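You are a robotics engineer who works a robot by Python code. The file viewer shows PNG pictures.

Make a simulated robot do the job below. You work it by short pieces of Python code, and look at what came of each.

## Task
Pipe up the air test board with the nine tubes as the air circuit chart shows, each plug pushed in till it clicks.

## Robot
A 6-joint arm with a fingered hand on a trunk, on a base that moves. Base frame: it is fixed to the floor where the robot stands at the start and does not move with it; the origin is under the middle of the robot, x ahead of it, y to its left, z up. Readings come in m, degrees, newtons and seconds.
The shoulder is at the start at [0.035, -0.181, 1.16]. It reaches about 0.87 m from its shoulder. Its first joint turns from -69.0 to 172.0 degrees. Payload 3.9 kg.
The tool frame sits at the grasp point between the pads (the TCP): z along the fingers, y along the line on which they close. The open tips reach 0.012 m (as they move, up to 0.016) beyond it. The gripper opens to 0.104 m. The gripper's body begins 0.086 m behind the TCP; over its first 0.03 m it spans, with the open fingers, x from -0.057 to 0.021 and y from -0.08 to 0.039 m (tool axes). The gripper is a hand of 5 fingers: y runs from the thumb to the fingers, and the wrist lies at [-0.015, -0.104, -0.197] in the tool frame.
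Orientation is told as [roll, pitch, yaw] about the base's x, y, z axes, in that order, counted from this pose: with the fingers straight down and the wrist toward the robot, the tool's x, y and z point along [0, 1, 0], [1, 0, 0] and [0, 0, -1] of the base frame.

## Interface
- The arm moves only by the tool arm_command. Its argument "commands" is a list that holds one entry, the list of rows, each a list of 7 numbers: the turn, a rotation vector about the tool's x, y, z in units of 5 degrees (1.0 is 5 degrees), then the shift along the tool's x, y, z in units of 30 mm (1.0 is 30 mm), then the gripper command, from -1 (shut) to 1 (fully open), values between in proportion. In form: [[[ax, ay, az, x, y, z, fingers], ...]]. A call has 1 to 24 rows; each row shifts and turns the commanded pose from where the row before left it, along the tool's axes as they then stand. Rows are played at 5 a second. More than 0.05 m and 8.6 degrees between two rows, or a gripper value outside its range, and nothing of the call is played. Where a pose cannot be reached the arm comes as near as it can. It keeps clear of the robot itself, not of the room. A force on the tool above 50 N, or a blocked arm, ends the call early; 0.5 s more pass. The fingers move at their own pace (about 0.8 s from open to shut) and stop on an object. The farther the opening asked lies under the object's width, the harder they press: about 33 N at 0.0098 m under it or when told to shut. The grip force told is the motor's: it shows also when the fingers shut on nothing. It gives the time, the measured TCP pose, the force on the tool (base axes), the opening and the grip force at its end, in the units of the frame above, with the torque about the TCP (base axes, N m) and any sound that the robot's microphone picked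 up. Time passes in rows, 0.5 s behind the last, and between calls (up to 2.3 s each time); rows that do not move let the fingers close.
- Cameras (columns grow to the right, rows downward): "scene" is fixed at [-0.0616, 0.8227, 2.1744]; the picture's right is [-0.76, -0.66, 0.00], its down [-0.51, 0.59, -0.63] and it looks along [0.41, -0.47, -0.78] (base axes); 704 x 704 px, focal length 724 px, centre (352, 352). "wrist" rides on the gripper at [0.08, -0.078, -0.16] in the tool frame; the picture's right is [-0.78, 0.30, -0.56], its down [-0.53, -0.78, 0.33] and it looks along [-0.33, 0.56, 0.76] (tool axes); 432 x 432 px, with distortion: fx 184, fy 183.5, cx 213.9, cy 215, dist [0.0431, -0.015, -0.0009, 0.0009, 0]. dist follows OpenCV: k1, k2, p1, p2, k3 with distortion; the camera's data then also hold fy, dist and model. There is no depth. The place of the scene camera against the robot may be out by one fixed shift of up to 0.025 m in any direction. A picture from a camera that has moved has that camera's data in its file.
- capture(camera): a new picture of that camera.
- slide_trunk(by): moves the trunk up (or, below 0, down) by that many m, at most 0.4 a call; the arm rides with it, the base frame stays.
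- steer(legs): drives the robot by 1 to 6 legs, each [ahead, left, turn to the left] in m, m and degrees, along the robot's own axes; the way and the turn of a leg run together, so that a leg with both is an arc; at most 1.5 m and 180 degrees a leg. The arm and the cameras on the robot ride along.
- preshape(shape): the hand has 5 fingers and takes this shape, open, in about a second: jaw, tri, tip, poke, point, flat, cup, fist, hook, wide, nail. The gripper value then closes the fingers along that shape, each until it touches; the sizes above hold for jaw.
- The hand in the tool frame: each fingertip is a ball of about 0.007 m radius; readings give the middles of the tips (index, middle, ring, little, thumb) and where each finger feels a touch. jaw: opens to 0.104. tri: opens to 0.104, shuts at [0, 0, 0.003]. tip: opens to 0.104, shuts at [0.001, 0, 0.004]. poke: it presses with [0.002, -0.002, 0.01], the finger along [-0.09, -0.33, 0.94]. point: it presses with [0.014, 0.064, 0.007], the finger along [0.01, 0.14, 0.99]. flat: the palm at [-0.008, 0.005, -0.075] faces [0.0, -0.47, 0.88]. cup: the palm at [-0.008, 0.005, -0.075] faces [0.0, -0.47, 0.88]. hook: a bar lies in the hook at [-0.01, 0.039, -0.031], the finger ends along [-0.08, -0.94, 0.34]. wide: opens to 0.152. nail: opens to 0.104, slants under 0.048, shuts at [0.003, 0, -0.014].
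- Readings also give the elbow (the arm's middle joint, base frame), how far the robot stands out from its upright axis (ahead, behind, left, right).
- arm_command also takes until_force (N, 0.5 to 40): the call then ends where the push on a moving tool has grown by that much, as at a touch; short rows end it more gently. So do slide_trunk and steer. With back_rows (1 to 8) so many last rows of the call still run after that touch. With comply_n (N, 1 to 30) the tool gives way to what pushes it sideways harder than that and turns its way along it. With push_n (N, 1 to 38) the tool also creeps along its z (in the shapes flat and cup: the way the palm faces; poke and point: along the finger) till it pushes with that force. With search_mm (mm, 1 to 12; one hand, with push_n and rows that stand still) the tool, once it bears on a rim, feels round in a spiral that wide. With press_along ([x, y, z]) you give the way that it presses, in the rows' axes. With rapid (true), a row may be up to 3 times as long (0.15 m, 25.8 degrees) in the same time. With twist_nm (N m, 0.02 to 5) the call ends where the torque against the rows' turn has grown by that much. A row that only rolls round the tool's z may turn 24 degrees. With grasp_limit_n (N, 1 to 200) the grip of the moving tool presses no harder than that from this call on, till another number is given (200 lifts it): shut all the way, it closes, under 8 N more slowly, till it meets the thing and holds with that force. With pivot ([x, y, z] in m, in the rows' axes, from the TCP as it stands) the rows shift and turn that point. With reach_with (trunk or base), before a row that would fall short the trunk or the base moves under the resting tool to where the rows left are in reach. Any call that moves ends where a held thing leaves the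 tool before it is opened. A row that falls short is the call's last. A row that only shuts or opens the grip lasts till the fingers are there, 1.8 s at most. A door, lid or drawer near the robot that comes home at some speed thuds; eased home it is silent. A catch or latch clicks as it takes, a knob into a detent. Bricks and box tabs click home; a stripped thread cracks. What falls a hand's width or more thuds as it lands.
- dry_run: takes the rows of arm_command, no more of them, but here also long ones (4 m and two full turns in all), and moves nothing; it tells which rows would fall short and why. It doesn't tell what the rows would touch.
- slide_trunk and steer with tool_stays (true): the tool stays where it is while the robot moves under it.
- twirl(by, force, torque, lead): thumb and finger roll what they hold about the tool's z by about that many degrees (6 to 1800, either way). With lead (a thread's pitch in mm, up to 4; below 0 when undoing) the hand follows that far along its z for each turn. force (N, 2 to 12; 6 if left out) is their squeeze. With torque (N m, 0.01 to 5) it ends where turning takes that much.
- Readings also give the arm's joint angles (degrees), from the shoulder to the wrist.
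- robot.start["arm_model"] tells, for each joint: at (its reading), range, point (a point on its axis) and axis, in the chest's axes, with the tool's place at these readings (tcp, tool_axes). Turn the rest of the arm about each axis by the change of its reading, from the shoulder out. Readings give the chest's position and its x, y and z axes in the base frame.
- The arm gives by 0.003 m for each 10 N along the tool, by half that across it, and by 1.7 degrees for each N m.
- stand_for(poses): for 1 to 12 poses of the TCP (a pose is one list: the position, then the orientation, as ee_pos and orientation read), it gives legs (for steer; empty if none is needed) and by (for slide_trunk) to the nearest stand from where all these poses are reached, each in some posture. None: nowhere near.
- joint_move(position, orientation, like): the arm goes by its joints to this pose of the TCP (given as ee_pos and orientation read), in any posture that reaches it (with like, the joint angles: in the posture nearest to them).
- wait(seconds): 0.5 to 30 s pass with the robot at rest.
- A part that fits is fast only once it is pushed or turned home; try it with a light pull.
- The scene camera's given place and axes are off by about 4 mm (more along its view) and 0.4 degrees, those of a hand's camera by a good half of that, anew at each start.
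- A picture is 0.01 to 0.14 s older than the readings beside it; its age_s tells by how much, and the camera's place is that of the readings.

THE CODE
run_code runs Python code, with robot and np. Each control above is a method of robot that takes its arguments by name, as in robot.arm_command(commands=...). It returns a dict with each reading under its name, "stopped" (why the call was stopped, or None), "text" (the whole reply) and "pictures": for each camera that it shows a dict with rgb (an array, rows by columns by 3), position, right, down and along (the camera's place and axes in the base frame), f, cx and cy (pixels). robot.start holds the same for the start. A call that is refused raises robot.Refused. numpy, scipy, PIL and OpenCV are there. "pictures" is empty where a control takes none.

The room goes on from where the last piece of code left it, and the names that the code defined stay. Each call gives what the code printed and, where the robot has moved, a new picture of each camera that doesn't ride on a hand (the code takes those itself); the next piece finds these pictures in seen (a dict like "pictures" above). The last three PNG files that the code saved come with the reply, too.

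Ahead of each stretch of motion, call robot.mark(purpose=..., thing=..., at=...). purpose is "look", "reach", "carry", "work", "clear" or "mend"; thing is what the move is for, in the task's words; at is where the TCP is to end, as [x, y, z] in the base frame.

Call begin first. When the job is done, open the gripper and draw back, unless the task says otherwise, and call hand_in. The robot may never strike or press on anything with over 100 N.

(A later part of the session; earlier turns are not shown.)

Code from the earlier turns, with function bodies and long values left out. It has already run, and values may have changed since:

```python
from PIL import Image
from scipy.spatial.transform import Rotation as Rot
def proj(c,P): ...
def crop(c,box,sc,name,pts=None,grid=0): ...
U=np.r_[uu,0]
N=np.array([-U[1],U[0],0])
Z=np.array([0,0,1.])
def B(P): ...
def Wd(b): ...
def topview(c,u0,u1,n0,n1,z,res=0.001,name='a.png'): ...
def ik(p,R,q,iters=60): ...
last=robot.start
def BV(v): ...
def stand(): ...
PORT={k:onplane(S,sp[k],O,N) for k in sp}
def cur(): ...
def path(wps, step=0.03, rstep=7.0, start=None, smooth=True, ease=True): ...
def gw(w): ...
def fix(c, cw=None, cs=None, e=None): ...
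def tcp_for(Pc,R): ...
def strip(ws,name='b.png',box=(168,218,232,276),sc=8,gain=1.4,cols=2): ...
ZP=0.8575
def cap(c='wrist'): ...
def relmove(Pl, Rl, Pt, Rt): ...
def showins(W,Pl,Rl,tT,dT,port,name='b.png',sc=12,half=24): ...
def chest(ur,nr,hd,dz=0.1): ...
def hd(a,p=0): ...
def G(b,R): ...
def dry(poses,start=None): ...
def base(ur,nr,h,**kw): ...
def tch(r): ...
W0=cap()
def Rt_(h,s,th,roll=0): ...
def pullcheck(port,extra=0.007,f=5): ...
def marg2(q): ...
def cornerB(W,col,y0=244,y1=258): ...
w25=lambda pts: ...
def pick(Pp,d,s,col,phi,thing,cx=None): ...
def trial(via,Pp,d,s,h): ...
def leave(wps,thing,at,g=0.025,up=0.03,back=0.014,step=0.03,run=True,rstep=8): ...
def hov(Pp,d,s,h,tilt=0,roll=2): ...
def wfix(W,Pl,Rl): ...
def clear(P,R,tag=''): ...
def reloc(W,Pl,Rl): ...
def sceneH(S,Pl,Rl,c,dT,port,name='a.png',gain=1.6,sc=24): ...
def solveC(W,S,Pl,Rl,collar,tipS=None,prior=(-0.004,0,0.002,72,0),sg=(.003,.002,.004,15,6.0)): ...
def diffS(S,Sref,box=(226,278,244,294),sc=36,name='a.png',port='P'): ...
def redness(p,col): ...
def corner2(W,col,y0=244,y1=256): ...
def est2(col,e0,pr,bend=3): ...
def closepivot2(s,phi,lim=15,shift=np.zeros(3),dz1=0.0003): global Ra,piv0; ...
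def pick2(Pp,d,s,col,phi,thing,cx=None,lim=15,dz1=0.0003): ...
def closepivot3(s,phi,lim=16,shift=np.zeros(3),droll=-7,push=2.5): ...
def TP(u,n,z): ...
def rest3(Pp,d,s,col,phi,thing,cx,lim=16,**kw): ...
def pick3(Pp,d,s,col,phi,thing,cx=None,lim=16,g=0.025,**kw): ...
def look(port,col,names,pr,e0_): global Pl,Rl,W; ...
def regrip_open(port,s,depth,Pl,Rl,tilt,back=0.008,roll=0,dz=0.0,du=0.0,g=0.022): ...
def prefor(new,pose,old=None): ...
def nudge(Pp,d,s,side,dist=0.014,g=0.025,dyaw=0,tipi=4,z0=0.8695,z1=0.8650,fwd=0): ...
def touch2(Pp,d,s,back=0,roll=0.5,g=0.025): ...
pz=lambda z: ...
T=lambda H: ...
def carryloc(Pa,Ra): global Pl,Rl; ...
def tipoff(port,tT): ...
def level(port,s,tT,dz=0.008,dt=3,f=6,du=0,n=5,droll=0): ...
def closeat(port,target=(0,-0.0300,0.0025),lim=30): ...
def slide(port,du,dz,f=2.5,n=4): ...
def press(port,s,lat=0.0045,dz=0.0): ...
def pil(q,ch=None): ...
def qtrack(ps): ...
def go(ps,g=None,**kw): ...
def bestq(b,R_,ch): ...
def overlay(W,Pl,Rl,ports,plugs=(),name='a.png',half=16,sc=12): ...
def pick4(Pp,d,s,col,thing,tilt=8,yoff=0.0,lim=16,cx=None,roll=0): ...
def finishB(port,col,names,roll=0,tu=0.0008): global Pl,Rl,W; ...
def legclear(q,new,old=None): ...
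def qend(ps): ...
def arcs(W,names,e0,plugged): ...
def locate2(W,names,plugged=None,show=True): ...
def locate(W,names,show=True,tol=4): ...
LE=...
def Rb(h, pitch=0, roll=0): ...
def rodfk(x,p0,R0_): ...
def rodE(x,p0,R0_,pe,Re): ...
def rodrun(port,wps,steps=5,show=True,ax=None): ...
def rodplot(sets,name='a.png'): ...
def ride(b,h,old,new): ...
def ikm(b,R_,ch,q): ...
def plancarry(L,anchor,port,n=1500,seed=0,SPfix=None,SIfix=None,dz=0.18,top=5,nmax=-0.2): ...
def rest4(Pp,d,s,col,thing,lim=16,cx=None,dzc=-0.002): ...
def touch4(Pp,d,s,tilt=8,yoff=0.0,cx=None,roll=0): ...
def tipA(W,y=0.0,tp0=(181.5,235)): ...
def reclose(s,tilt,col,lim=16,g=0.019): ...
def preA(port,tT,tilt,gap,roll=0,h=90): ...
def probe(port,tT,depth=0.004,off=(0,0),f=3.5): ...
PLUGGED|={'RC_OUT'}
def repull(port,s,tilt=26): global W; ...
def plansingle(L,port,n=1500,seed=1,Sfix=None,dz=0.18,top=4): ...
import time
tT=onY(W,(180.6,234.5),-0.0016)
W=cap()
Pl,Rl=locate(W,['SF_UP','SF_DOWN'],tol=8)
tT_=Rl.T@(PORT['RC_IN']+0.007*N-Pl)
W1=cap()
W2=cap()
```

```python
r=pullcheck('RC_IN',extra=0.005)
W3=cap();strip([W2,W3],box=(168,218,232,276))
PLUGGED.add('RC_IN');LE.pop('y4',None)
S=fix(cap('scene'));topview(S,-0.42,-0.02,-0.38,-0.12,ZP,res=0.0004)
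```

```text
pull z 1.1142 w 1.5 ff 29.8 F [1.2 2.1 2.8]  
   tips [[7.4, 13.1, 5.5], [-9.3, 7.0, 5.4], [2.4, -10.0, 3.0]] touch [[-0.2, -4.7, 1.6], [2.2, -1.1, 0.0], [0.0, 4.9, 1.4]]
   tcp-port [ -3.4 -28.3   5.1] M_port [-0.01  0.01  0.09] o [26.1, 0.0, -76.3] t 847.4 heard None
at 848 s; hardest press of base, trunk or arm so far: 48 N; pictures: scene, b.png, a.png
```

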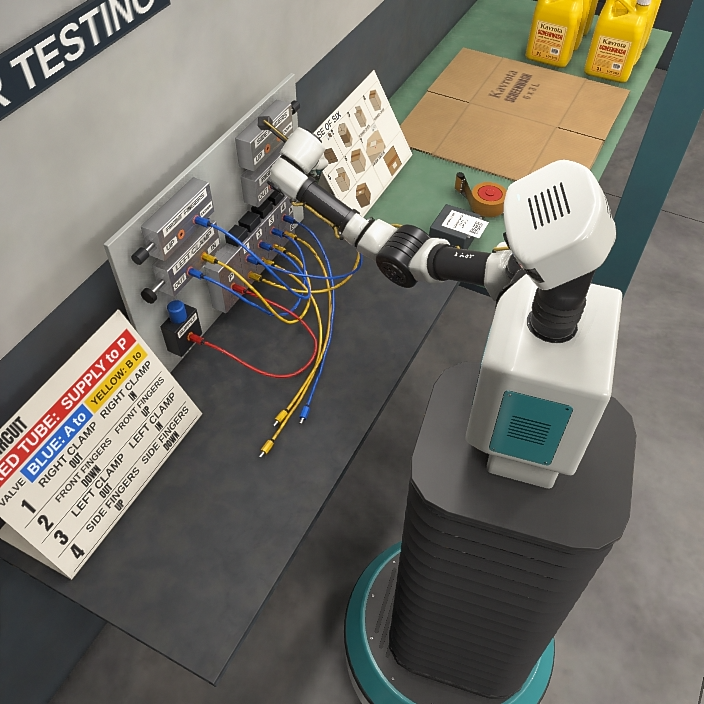

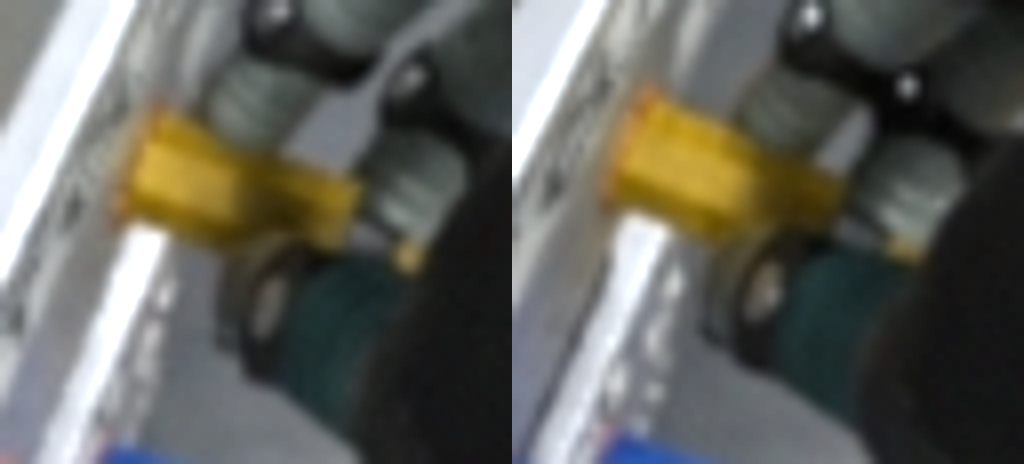

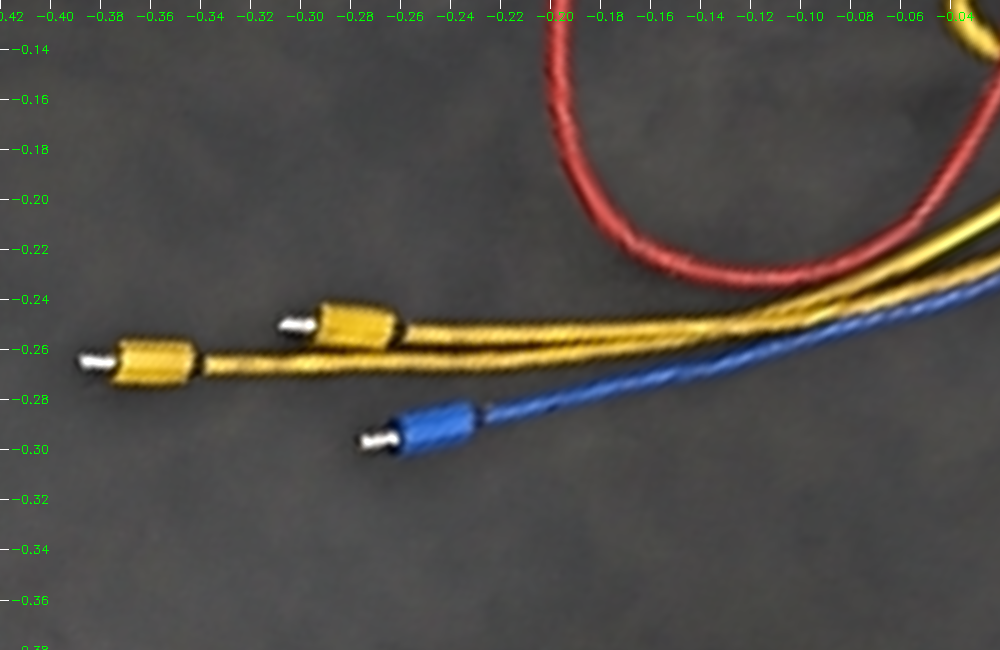

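```python
g=plancarry(LE['b2'],'4A','SF_UP',n=7000,nmax=-0.235,seed=5,top=8)
try: g1=plansingle(LE['b2'],'SF_UP')
except Exception as e: print(e)
print(stand())
Image.fromarray(S['rgb']).crop((170,120,430,440)).resize((910,1120),Image.BICUBIC).save('a.png')
```

```text
150 153
6.34 SP [-0.418 -0.807 17.212] SI [-0.273 -0.729  1.791] pre [-0.194 -0.258  1.005] 157 28 post [ 0.089 -0.259  1.005] 142 m 9.9
6.50 SP [-0.463 -0.75   2.648] SI [-0.299 -0.724  3.522] pre [-0.182 -0.282  1.016] 140 22 post [-0.025 -0.251  1.016] 141 m 9.1
6.74 SP [-0.318 -0.841 17.431] SI [-0.219 -0.731  1.803] pre [-0.18  -0.299  1.052] 168 25 post [ 0.06  -0.246  1.052] 153 m 8.5
6.88 SP [-0.426 -0.81  15.861] SI [-0.299 -0.724  3.522] pre [-0.206 -0.292  1.013] 173 29 post [ 0.027 -0.264  1.013] 161 m 9.1
8.09 SP [-0.373 -0.803 33.098] SI [-0.299 -0.724  3.522] pre [-0.255 -0.184  1.004] 178 22 post [ 0.108 -0.243  1.004] 149 m 9.1
8.66 SP [-0.262 -0.787 28.969] SI [-0.249 -0.731  3.318] pre [-0.187 -0.223  1.028] 185 19 post [ 0.063 -0.255  1.028] 159 m 8.3
9.18 SP [-0.386 -0.876 19.341] SI [-0.303 -0.724  1.634] pre [-0.109 -0.277  1.015] 179 18 post [ 0.143 -0.237  1.015] 162 m 10.8
11.22 SP [-0.403 -0.754  9.085] SI [-0.211 -0.748  5.658] pre [-0.124 -0.225  1.076] 177 25 post [ 0.099 -0.237  1.076] 174 m 8.0
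49
-5.7 [-0.347 -0.724 17.993] [ -0.244  -0.213   0.999 167.537  12.639] [ -0.001  -0.144   1.166 113.011  23.804] [17. 16. 16. 13. 12.  6.  9.]
-5.2 [-0.304 -0.754 23.494] [ -0.184  -0.24    0.982 156.328  22.6  ] [ -0.012  -0.148   1.15  111.971  27.911] [16. 20. 14. 12. 12.  6.  7.]
[-0.2898 -0.7275 10.2323]
at 848 s; hardest press of base, trunk or arm so far: 48 N; pictures: a.png
```

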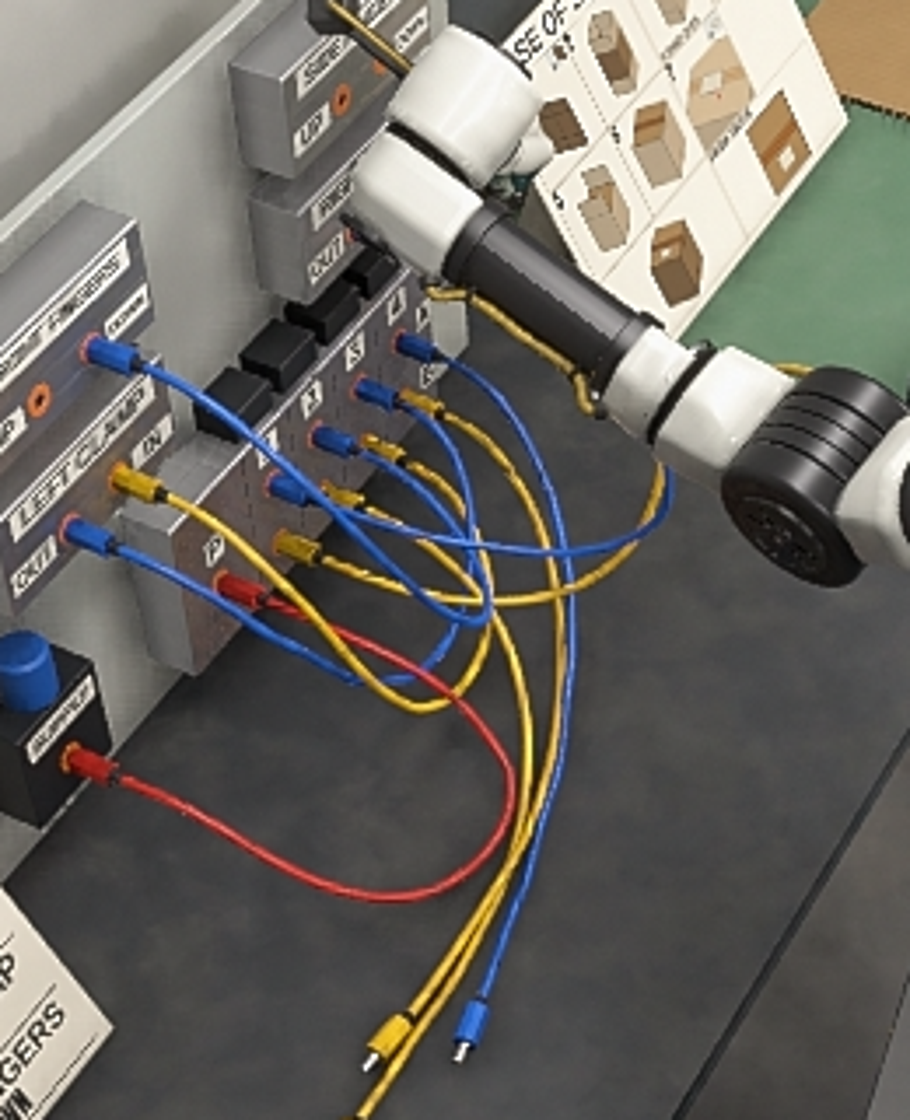

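```python
def trackW(Ws,ch,q,n=3):
    ms=[]
    for A_,B_ in zip(Ws[:-1],Ws[1:]):
        for a in np.arange(1,n+1)/n:
            w=np.array(A_)+(np.array(B_)-np.array(A_))*a;R_=Rt_(w[3],1,w[4]);c,Rc=ch
            q,e=ik(Rc.T@(tcp_for(Wd(w[:3]),R_)-c),Rc.T@R_,q,60)
            if e>1e-3 or q[5]>0 or q[1]>85: return -99,q,ms
            ms.append(min(marg2(q),(pil(q,ch)[0]-0.11)*400))
            if ms[-1]<4: return ms[-1],q,ms
    return min(ms),q,ms
def plan2(L,port,n=2500,seed=0,SPfix=None,SIfix=None,top=6,dz=0.18):
    rng=np.random.default_rng(seed);u,nn,h=L;pu,_,pz=B(PORT[port]);good=[]
    for i in range(n):
        si=np.array([pu+rng.uniform(-.55,-.33),rng.uniform(-.77,-.72),rng.uniform(-3,20)]) if SIfix is None else np.array(SIfix);ch=chest(*si,dz)
        m1,q=bestq((pu,-.015,pz),Rt_(90,1,26),ch)
        if m1<10: continue
        post=np.array([pu+rng.uniform(-.16,-.02),rng.uniform(-.275,-.245),rng.uniform(1.03,1.10),rng.uniform(125,160),rng.uniform(18,32)])
        mid=np.array([pu+rng.uniform(-.06,0),rng.uniform(-.18,-.15),rng.uniform(1.15,1.19),rng.uniform(105,135),rng.uniform(20,34)])
        m2,q2,ms=trackW([(pu,-.015,pz,90,26),(pu,-.045,pz-.005,89,21),(pu,-.075,pz-.005,94,23),mid,post],ch,q,2)
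        if m2<10: continue
        for j in range(6):
            sp=np.array([u+rng.uniform(-.3,0),nn+rng.uniform(-.6,-.43),rng.uniform(0,32)]) if SPfix is None else np.array(SPfix)
            if sp[1]>-.73: continue
            b,hh=ride(tuple(post[:3]),post[3],si,sp)
            if not(u-.01<b[0]<u+.14 and -.33<b[1]<-.245 and h-55<hh<h-10): continue
            chp=chest(*sp,dz);m3,q3=bestq((u,nn,ZP),Rt_(h,1,6),chp)
            if m3<14: continue
            m4=trackW([(u,nn,ZP,h,6),(*b,hh,post[4])],chp,q3)[0]
            m=min(m1,m2,m3,m4)
            if m<10: continue
            cost=-min(m,18)/3+np.linalg.norm(sp[:2]-si[:2])*3+abs(sp[2]-si[2])/30+((post[3]-135)/20)**2+((mid[3]-112)/15)**2+((post[4]-21)/10)**2+((mid[4]-24)/10)**2
            good.append((cost,sp,si,np.r_[b,hh,post[4]],post,mid,m))
    good.sort(key=lambda g:g[0])
    for g in good[:top]: print('%.2f'%g[0],'SP',np.round(g[1],3),'SI',np.round(g[2],3),'pre',np.round(g[3],3),'post',np.round(g[4],3),'mid',np.round(g[5],3),'m',round(g[6],1))
    return good
t0=time.time();g=plan2(LE['b2'],'SF_UP',n=2500);print(len(g),time.time()-t0)
```

```text
-3.02 SP [-0.46  -0.795  5.155] SI [-0.317 -0.733  6.065] pre [ -0.132  -0.316   1.063 144.049  22.065] post [  0.003  -0.249   1.063 144.959  22.065] mid [  0.123  -0.16    1.17  114.922  29.48 ] m 12.3
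-2.90 SP [-0.417 -0.753  4.792] SI [-0.322 -0.724  2.297] pre [ -0.139  -0.264   1.075 140.456  25.041] post [ -0.023  -0.246   1.075 137.961  25.041] mid [  0.071  -0.171   1.152 109.502  26.641] m 10.7
-2.73 SP [-0.464 -0.836 20.371] SI [-0.305 -0.749  9.192] pre [ -0.215  -0.283   1.041 142.844  19.355] post [  0.048  -0.254   1.041 131.666  19.355] mid [  0.11   -0.16    1.172 119.525  21.386] m 12.1
-2.28 SP [-0.494 -0.801  5.592] SI [-0.31  -0.722  2.657] pre [ -0.216  -0.314   1.057 145.812  25.867] post [ -0.008  -0.25    1.057 142.877  25.867] mid [  0.1    -0.156   1.166 120.19   21.16 ] m 11.2
-2.19 SP [-0.506 -0.762  5.958] SI [-0.274 -0.737  6.368] pre [ -0.189  -0.277   1.05  137.146  18.556] post [  0.039  -0.25    1.05  137.557  18.556] mid [  0.109  -0.167   1.178 112.759  32.103] m 10.9
-2.10 SP [-0.437 -0.798 15.674] SI [-0.31  -0.722  2.657] pre [ -0.249  -0.27    1.057 155.895  25.867] post [ -0.008  -0.25    1.057 142.877  25.867] mid [  0.1    -0.156   1.166 120.19   21.16 ] m 11.2
37 54.523258686065674
at 848 s; hardest press of base, trunk or arm so far: 48 N; pictures: none, as the robot has not moved
```

```python
NEW=(-.455,-.79,6.0);SI=(-.317,-.733,6.0)
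Pp=Wd([-.247,-.291,ZP]);d=hd(192)
P,R=cur()
for wps in ([G((.15,-.13,1.155),Rt_(112,1,29)),G((.06,-.225,1.10),Rt_(140,1,26)),G((-.03,-.255,1.03),Rt_(172,1,18))],
            [G((.14,-.13,1.15),Rt_(118,1,30)),G((.04,-.23,1.09),Rt_(150,1,26)),G((-.06,-.262,1.01),Rt_(182,1,16))]):
    ps=path([(P-0.014*N+0.03*Z,R)]+wps,step=0.03,rstep=8);tr=qtrack(ps);print(len(ps),[t[2] for t in tr],min(t[3] for t in tr),tr[-1],legclear(qend(ps),NEW))
print(ride((-.06,-.262,1.01),182,stand(),np.array(NEW)))
print(bestq((-.247,-.291,ZP),Rt_(192,1,6),chest(*NEW,.18)))
```

```text
15 [31, 27, 24, 22, 25, 27, 13, 11, 11, 11, 11, 10, 12, 8, -4] 0.153 ([-33, 89, 126, 27, -37, 93], np.float64(0.1), -4, 0.172) [0.178, 0.184, 0.201, 0.226, 0.258]
16 [31, 27, 25, 24, 28, 26, 12, 10, 10, 10, 10, 9, 11, 15, 16, 16] 0.154 ([-8, 48, 127, 39, -68, 42], np.float64(0.0), 16, 0.201) [0.204, 0.229, 0.26, 0.296, 0.334]
((np.float64(-0.191), np.float64(-0.343), 1.01), np.float64(177.767733578088))
(np.float64(23.9231190601432), array([  5.231 ,  11.9231,   0.    ,  98.6789,  20.3806, -65.8007,  -2.9949]))
at 848 s; hardest press of base, trunk or arm so far: 48 N; pictures: none, as the robot has not moved
```

```python
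wps=[G((.14,-.13,1.15),Rt_(118,1,30)),G((.035,-.228,1.105),Rt_(150,1,27)),G((-.075,-.262,1.06),Rt_(178,1,20))]
ps=path([(P-0.014*N+0.03*Z,R)]+wps,step=0.03,rstep=8);tr=qtrack(ps);print(len(ps),[t[2] for t in tr],min(t[3] for t in tr),tr[-1],legclear(qend(ps),NEW))
assert min(t[2] for t in tr)>=7
r=leave(wps,'blue tube plug (from 4A)',Pp,g=0.023)
W0=cap()
r=base(*NEW)
W1=cap();Image.fromarray(np.hstack([W0['rgb'],W1['rgb']])).resize((1728,864),Image.BICUBIC).save('a.png')
```

```text
15 [31, 27, 25, 24, 29, 23, 6, 8, 8, 8, 8, 11, 12, 11, 11] 0.164 ([-7, 56, 133, 43, -68, 55], np.float64(0.0), 11, 0.189) [0.191, 0.211, 0.238, 0.271, 0.307]
Traceback (most recent call last):
  File "code423", line 3, in <module>
    assert min(t[2] for t in tr)>=7
           ^^^^^^^^^^^^^^^^^^^^^^^^
AssertionError
at 848 s; hardest press of base, trunk or arm so far: 48 N; pictures: none, as the robot has not moved
```

```python
bestw=None
for h1 in (116,124):
  for t1 in (24,32):
    for h2 in (150,160):
      for t2 in (20,28):
        wps=[G((.135,-.125,1.15),Rt_(h1,1,t1)),G((.03,-.222,1.105),Rt_(h2,1,t2)),G((-.075,-.262,1.06),Rt_(180,1,18))]
        ps=path([(P-0.014*N+0.03*Z,R)]+wps,step=0.03,rstep=8);tr=qtrack(ps);m=min(t[2] for t in tr)
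        if bestw is None or m>bestw[0]: bestw=(m,wps,(h1,t1,h2,t2),min(t[3] for t in tr))
print(bestw[0],bestw[2:]);wps=bestw[1]
assert bestw[0]>=7
r=leave(wps,'blue tube plug (from 4A)',Pp,g=0.023)
W0=cap()
r=base(*NEW)
W1=cap();Image.fromarray(np.hstack([W0['rgb'],W1['rgb']])).resize((1728,864),Image.BICUBIC).save('a.png')
```

```text
11 ((116, 24, 160, 28), 0.165)
17 rows; margins [27, 28, 31, 26, 23, 20, 21, 28, 18, 17, 17, 19, 17, 15, 0, -3, 3] q2 min 25 err 89.0
not run would fall short: row 10, 11, 12 (row 10: the arm can't take that pose from this posture; short by 0.016 m and 5.0 degrees; another posture of the arm reaches the last pose; with reach_with the robot 
t 850.0 B [ 0.1204 -0.0773  1.1143] o [26.9, -0.3, -78.1] F(u,n,z) [-1.2 -0.6 -0.6] w 0.0001 ff 29.6 q [ 53  25  52 -20 -79  90] | stop: stopped in leg 1: the held thing left the tool; the commanded pose is now the measured one {'hardest press of base, trunk or arm so far': '48 N', 'stops so far': 2, 'stopped in leg 1': 'the held thing left the tool; the commanded pose is now the measured one'}
stand [-0.3793 -0.7595  7.4323]
at 850 s; hardest press of base, trunk or arm so far: 48 N; pictures: scene, a.png
```

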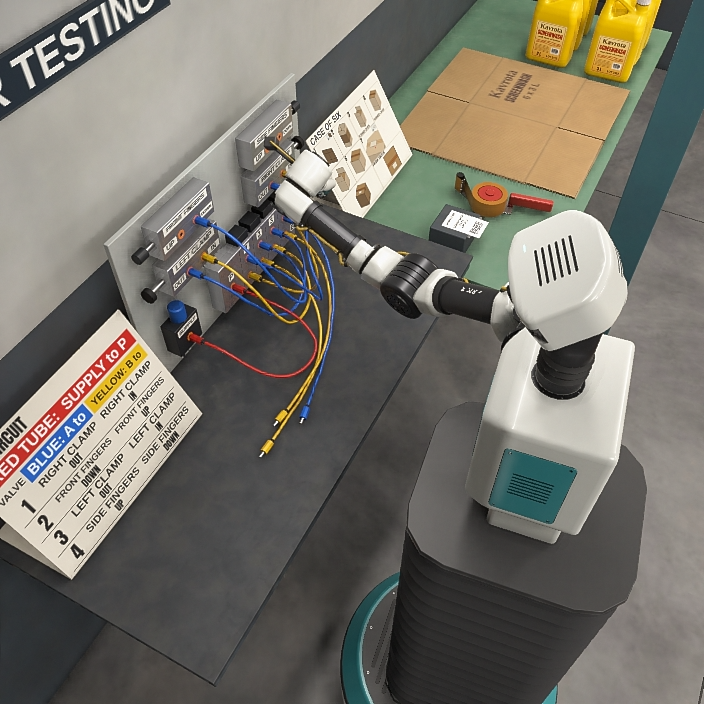

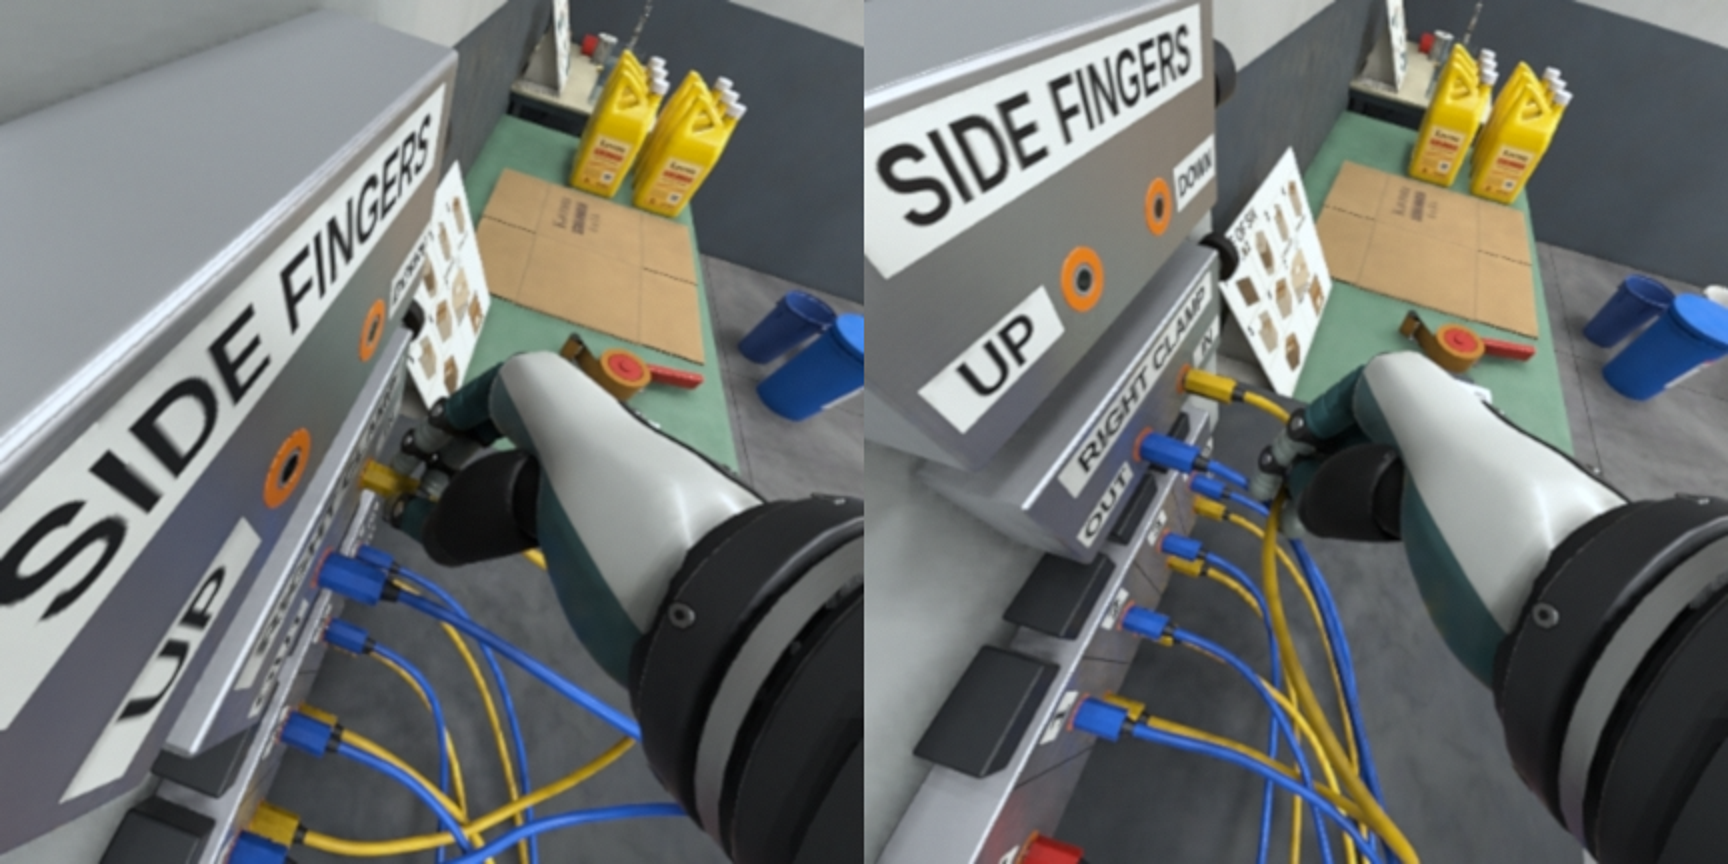

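```python
W=cap();crop(W,(130,165,260,300),8,'a.png',grid=10)
print(last['fingertips'],last.get('touch'),BV(np.array(last['wrist_force'])),last.get('heard'))
Pl,Rl=locate(W,['SF_UP','SF_DOWN'],tol=8)
overlay(W,Pl,Rl,['RC_OUT','RC_IN'],['RC_OUT','RC_IN'],name='b.png',half=26,sc=10)
S=cap('scene');crop(S,(240,140,380,330),6,'c.png')
```

```text
[[0.008, -0.0017, 0.0018], [-0.0106, -0.013, -0.0067], [-0.0246, -0.0046, -0.066], [-0.0364, -0.0062, -0.0702], [0.0008, 0.0198, -0.0101]] None [-1.1855 -0.6362 -0.6   ] None
SF_UP ([1.29, 3.04], np.float64(1.16)); SF_DOWN ([2.15, 1.37], np.float64(1.18)); 
loc-read [0.0002 0.0011 0.0007] rms px 0.32
at 850 s; hardest press of base, trunk or arm so far: 48 N; pictures: a.png, b.png, c.png
```

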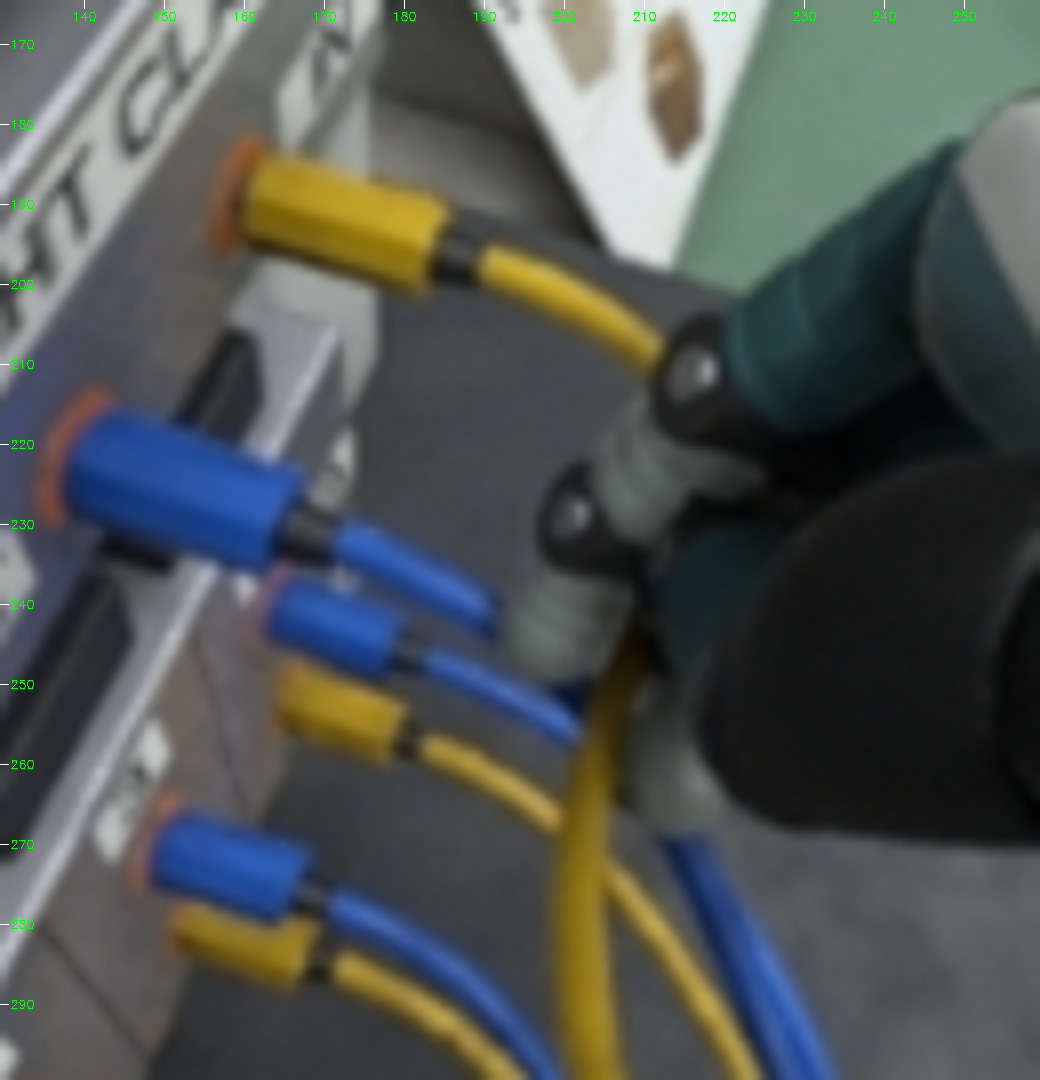

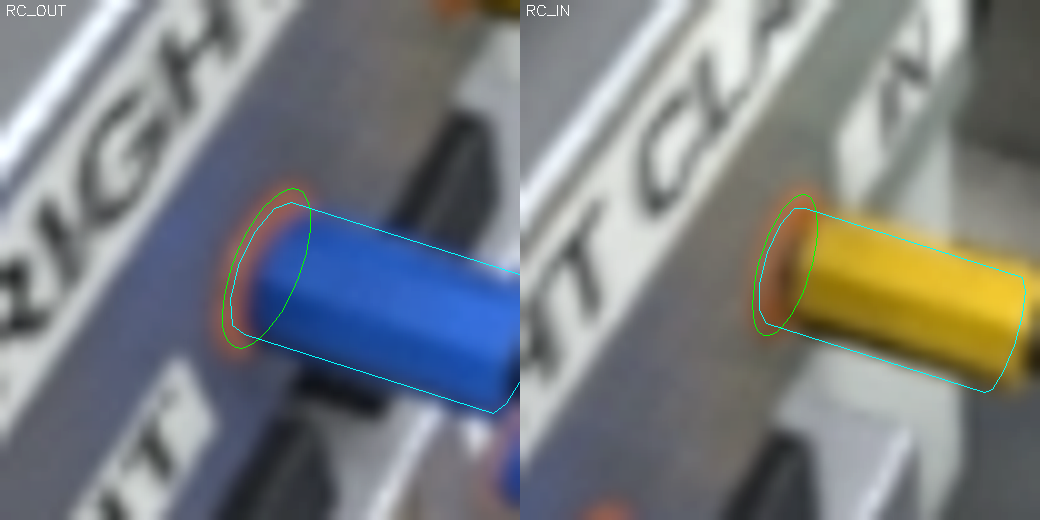

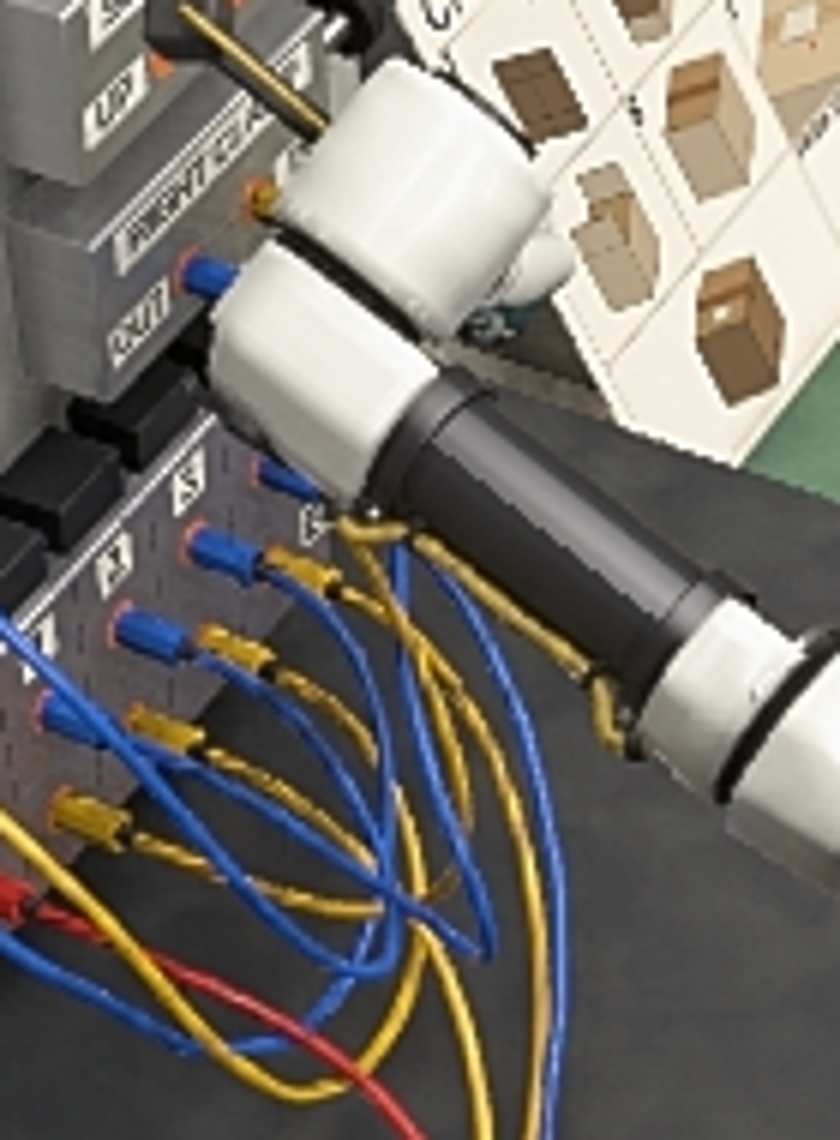

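```python
P,R=cur()
robot.mark(purpose='mend',thing='yellow tube plug at RIGHT CLAMP IN',at=(PORT['RC_IN']-0.028*N).tolist())
ps=[(P,R),(P+0.004*Z+0.002*U,R),(P+0.014*Z+0.008*U,R),(P+0.026*Z+0.012*U,R)]
r=go(ps,gw(0.034));tch(r)
W=cap();crop(W,(130,165,260,300),8,'a.png',grid=10)
```

```text
t 853.2 B [ 0.1307 -0.077   1.1391] o [26.9, -0.4, -78.1] F(u,n,z) [-0.2 -0.  -0.2] w 0.0363 ff 0.0 q [ 57  26  51 -19 -80  88] | stop: None {"joints allow a turn about the tool's z of": [20.0, -130.0], 'hardest press of base, trunk or arm so far': '48 N', 'stops so far': 2}
   tips [[8.8, 24.0, 3.5], [-9.0, 25.1, 3.9], [0.2, -25.3, 3.5]] touch [None, None, None]
at 853 s; hardest press of base, trunk or arm so far: 48 N; pictures: scene, a.png
```

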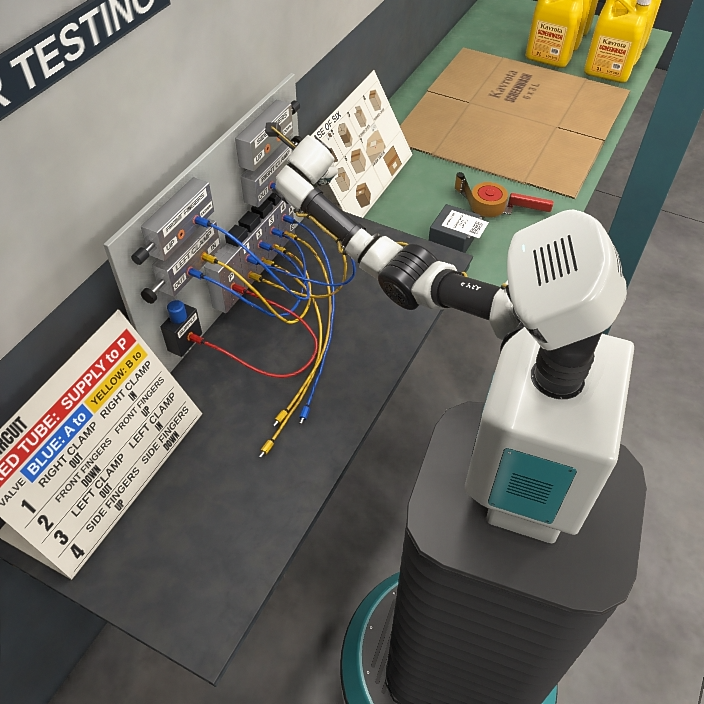

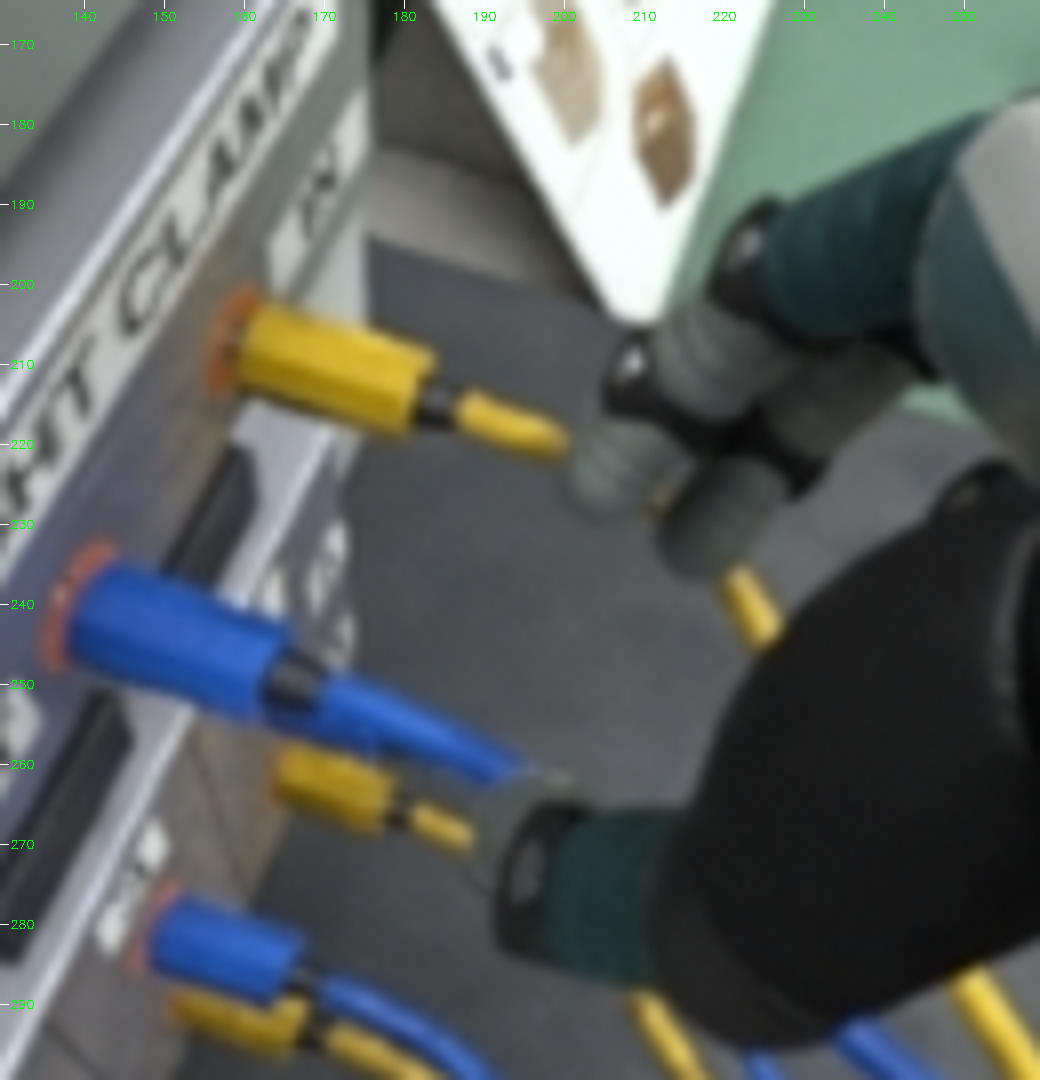

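```python
Pl,Rl=locate(W,['SF_UP','SF_DOWN'],tol=8)
overlay(W,Pl,Rl,['RC_OUT','RC_IN'],['RC_OUT','RC_IN'],name='b.png',half=30,sc=10)
e=np.r_[Pl-W['tcp'],Rot.from_matrix(Rl@W['R'].T).as_rotvec()];cf=fix(W,e=e)
from scipy.ndimage import map_coordinates
def axprof(cf,port,col):
    ns=np.arange(0.002,-0.045,-0.0005);o=cf['position'];v=o-PORT[port];v-=N*(v@N);v/=np.linalg.norm(v)
    uv=proj(cf,PORT[port]+ns[:,None]*N+v*0.007);im=cf['rgb'].astype(float)
    c=np.array([map_coordinates(im[...,k],[uv[:,1],uv[:,0]],order=1) for k in range(3)]).T
    s=(c[:,1]-c[:,2]) if col=='y' else (c[:,2]-c[:,0]);th=np.median(s[16:50])/2;i=np.where(s[:72]>th)[0]
    return round(ns[i[0]]*1000,1),round(ns[i[-1]]*1000,1)
print('OUT',axprof(cf,'RC_OUT','b'),'IN',axprof(cf,'RC_IN','y'))
for nn in (-0.028,-0.014):
    ps=path([G((.175,nn,1.109),Rt_(90,1,26))],step=0.02);print(qtrack(ps)[-1],dry(ps)[:60])
```

```text
SF_UP ([0.5, -0.33], np.float64(1.16)); SF_DOWN ([1.37, -1.26], np.float64(1.16)); 
loc-read [0.0005 0.0018 0.0002] rms px 0.41
OUT (np.float64(-3.0), np.float64(-31.0)) IN (np.float64(-5.0), np.float64(-33.0))
([80, 26, 2, -28, -50, 91], np.float64(31.8), -23, 0.48) would fall short: row 4, 5 (row 4: joint 3 at its end (1 is 
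([79, 26, 3, -27, -50, 90], np.float64(45.6), -22, 0.482) would fall short: row 4, 5, 6 (row 4: the arm is stretched;
at 853 s; hardest press of base, trunk or arm so far: 48 N; pictures: scene, b.png
```

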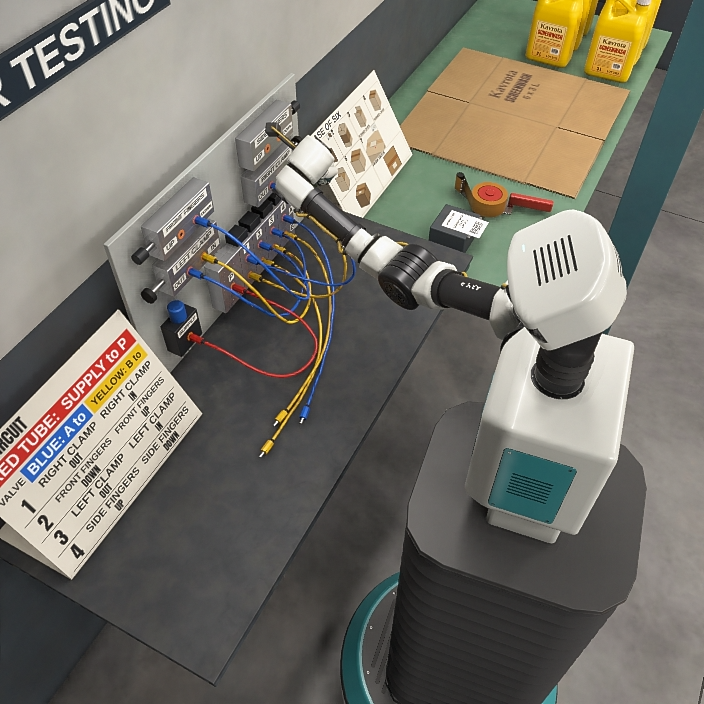

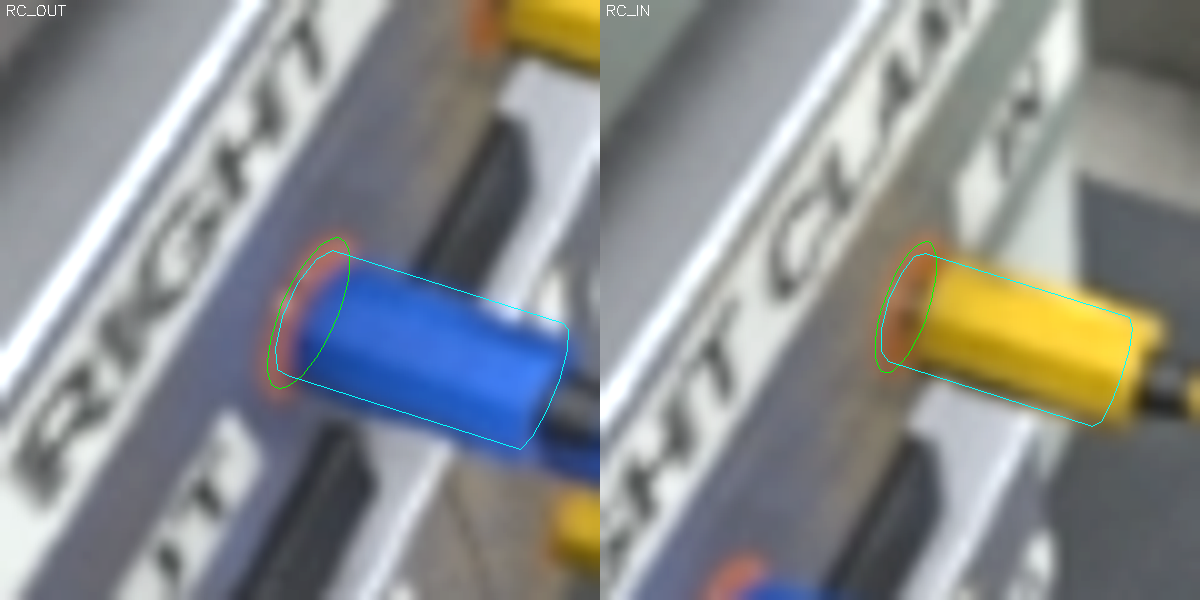

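```python
SM=(-.300,-.733,9.5)
P,R=cur();print(ride(tuple(B(P)),89,stand(),np.array(SM)),legclear(np.array(last['joint angles']),SM))
r=base(*SM)
W=cap();Pl,Rl=locate(W,['SF_UP','SF_DOWN'],tol=8);print(BV(Pl-PORT['RC_IN'])*1000)
overlay(W,Pl,Rl,['RC_OUT','RC_IN'],['RC_OUT','RC_IN'],name='b.png',half=30,sc=10)
cf=fix(W,e=np.r_[Pl-W['tcp'],Rot.from_matrix(Rl@W['R'].T).as_rotvec()]);print('OUT',axprof(cf,'RC_OUT','b'),'IN',axprof(cf,'RC_IN','y'))
```

```text
((np.float64(0.185), np.float64(-0.032), np.float64(1.1391)), np.float64(91.06773357808801)) [0.479, 0.465, 0.451, 0.438, 0.423]
t 855.0 B [ 0.1866 -0.0321  1.1392] o [27.1, -0.4, -76.2] F(u,n,z) [ 0.4 -0.2  0. ] w 0.0363 ff 0.1 q [ 56  26  51 -19 -80  88] | stop: None {'hardest press of base, trunk or arm so far': '48 N', 'stops so far': 2}
stand [-0.3008 -0.7345  9.5323]
SF_UP ([0.09, 7.37], np.float64(1.23)); SF_DOWN ([2.07, 2.66], np.float64(1.19)); 
loc-read [ 0.004   0.0021 -0.001 ] rms px 0.32
[ 15.5871 -29.9493  29.0048]
OUT (np.float64(-2.0), np.float64(-29.0)) IN (np.float64(-3.5), np.float64(-18.5))
at 855 s; hardest press of base, trunk or arm so far: 48 N; pictures: scene, b.png
```

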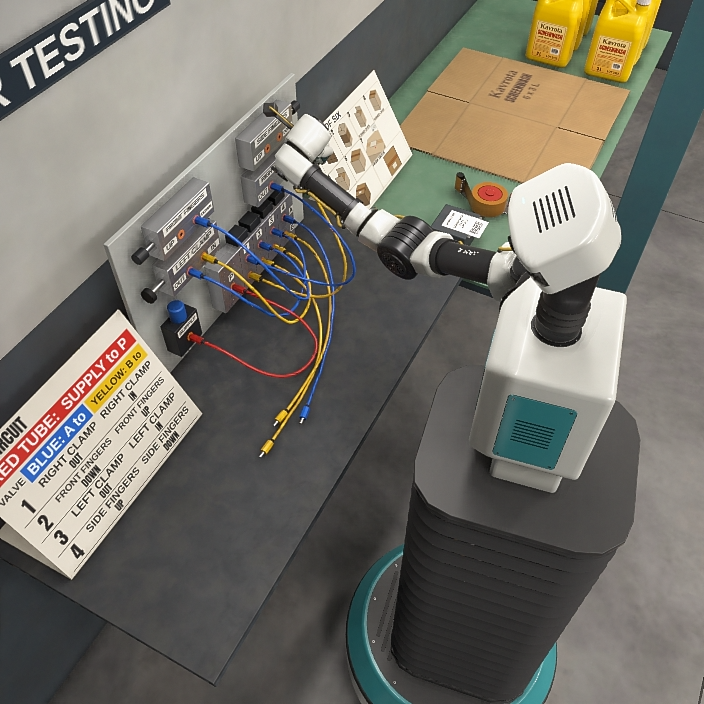

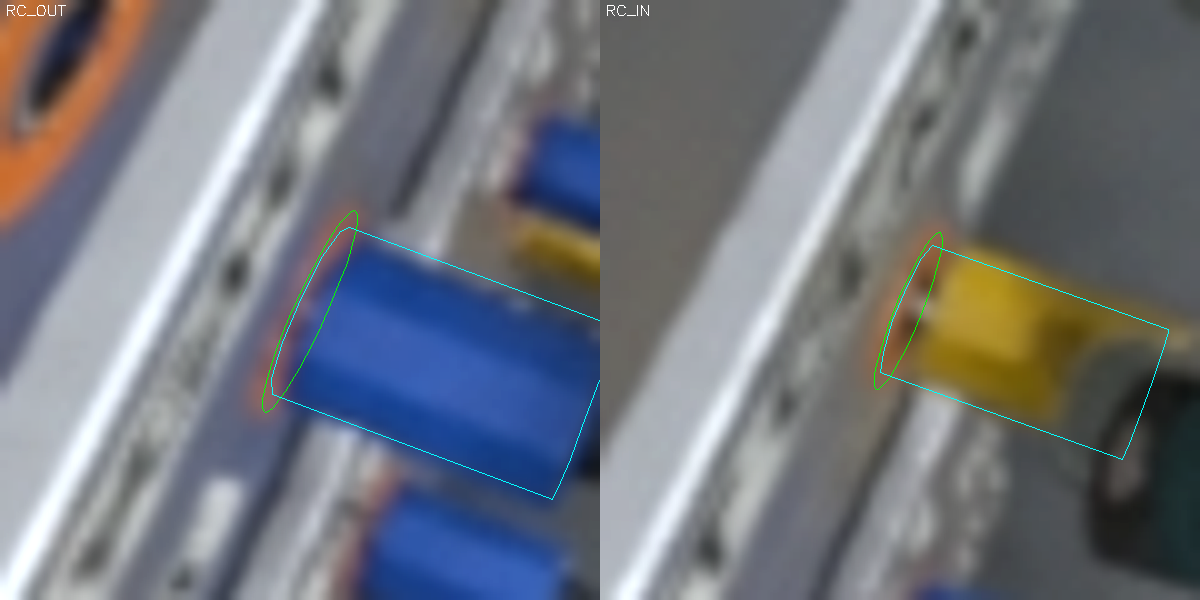

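```python
R_=Rt_(90,1,26);Pt=PORT['RC_IN']-0.026*N+0.004*Z
p1=relmove(Pl,Rl,Pt+0.016*Z+0.001*U,R_);p2=relmove(Pl,Rl,Pt,R_)
ps=path([p1,p2],step=0.009,rstep=4,ease=False)
r=go(ps,gw(0.026));tch(r)
W=cap();Pl,Rl=locate(W,['SF_UP','SF_DOWN'],tol=8);print(BV(Pl-PORT['RC_IN'])*1000)
tT_=Rl.T@(PORT['RC_IN']+0.011*N-Pl);showins(W,Pl,Rl,tT_,Rl.T@N,'RC_IN',half=32,sc=9)
```

```text
t 856.2 B [ 0.1696 -0.0289  1.1151] o [26.2, -0.2, -76.0] F(u,n,z) [-0.1  0.6  0.1] w 0.0257 ff 0.1 q [ 55  24  49 -20 -78  90] | stop: None {"joints allow a turn about the tool's z of": [20.0, -130.0], 'hardest press of base, trunk or arm so far': '48 N', 'stops so far': 2}
   tips [[9.5, 18.5, 4.2], [-9.6, 19.9, 3.5], [-0.5, -19.4, 3.2]] touch [None, None, None]
SF_UP ([2.06, 5.57], np.float64(1.14)); SF_DOWN ([2.33, 3.18], np.float64(1.09)); 
loc-read [ 0.0024  0.0018 -0.0003] rms px 0.15
[ -2.8926 -27.0699   5.6521]
at 856 s; hardest press of base, trunk or arm so far: 48 N; pictures: scene, b.png
```

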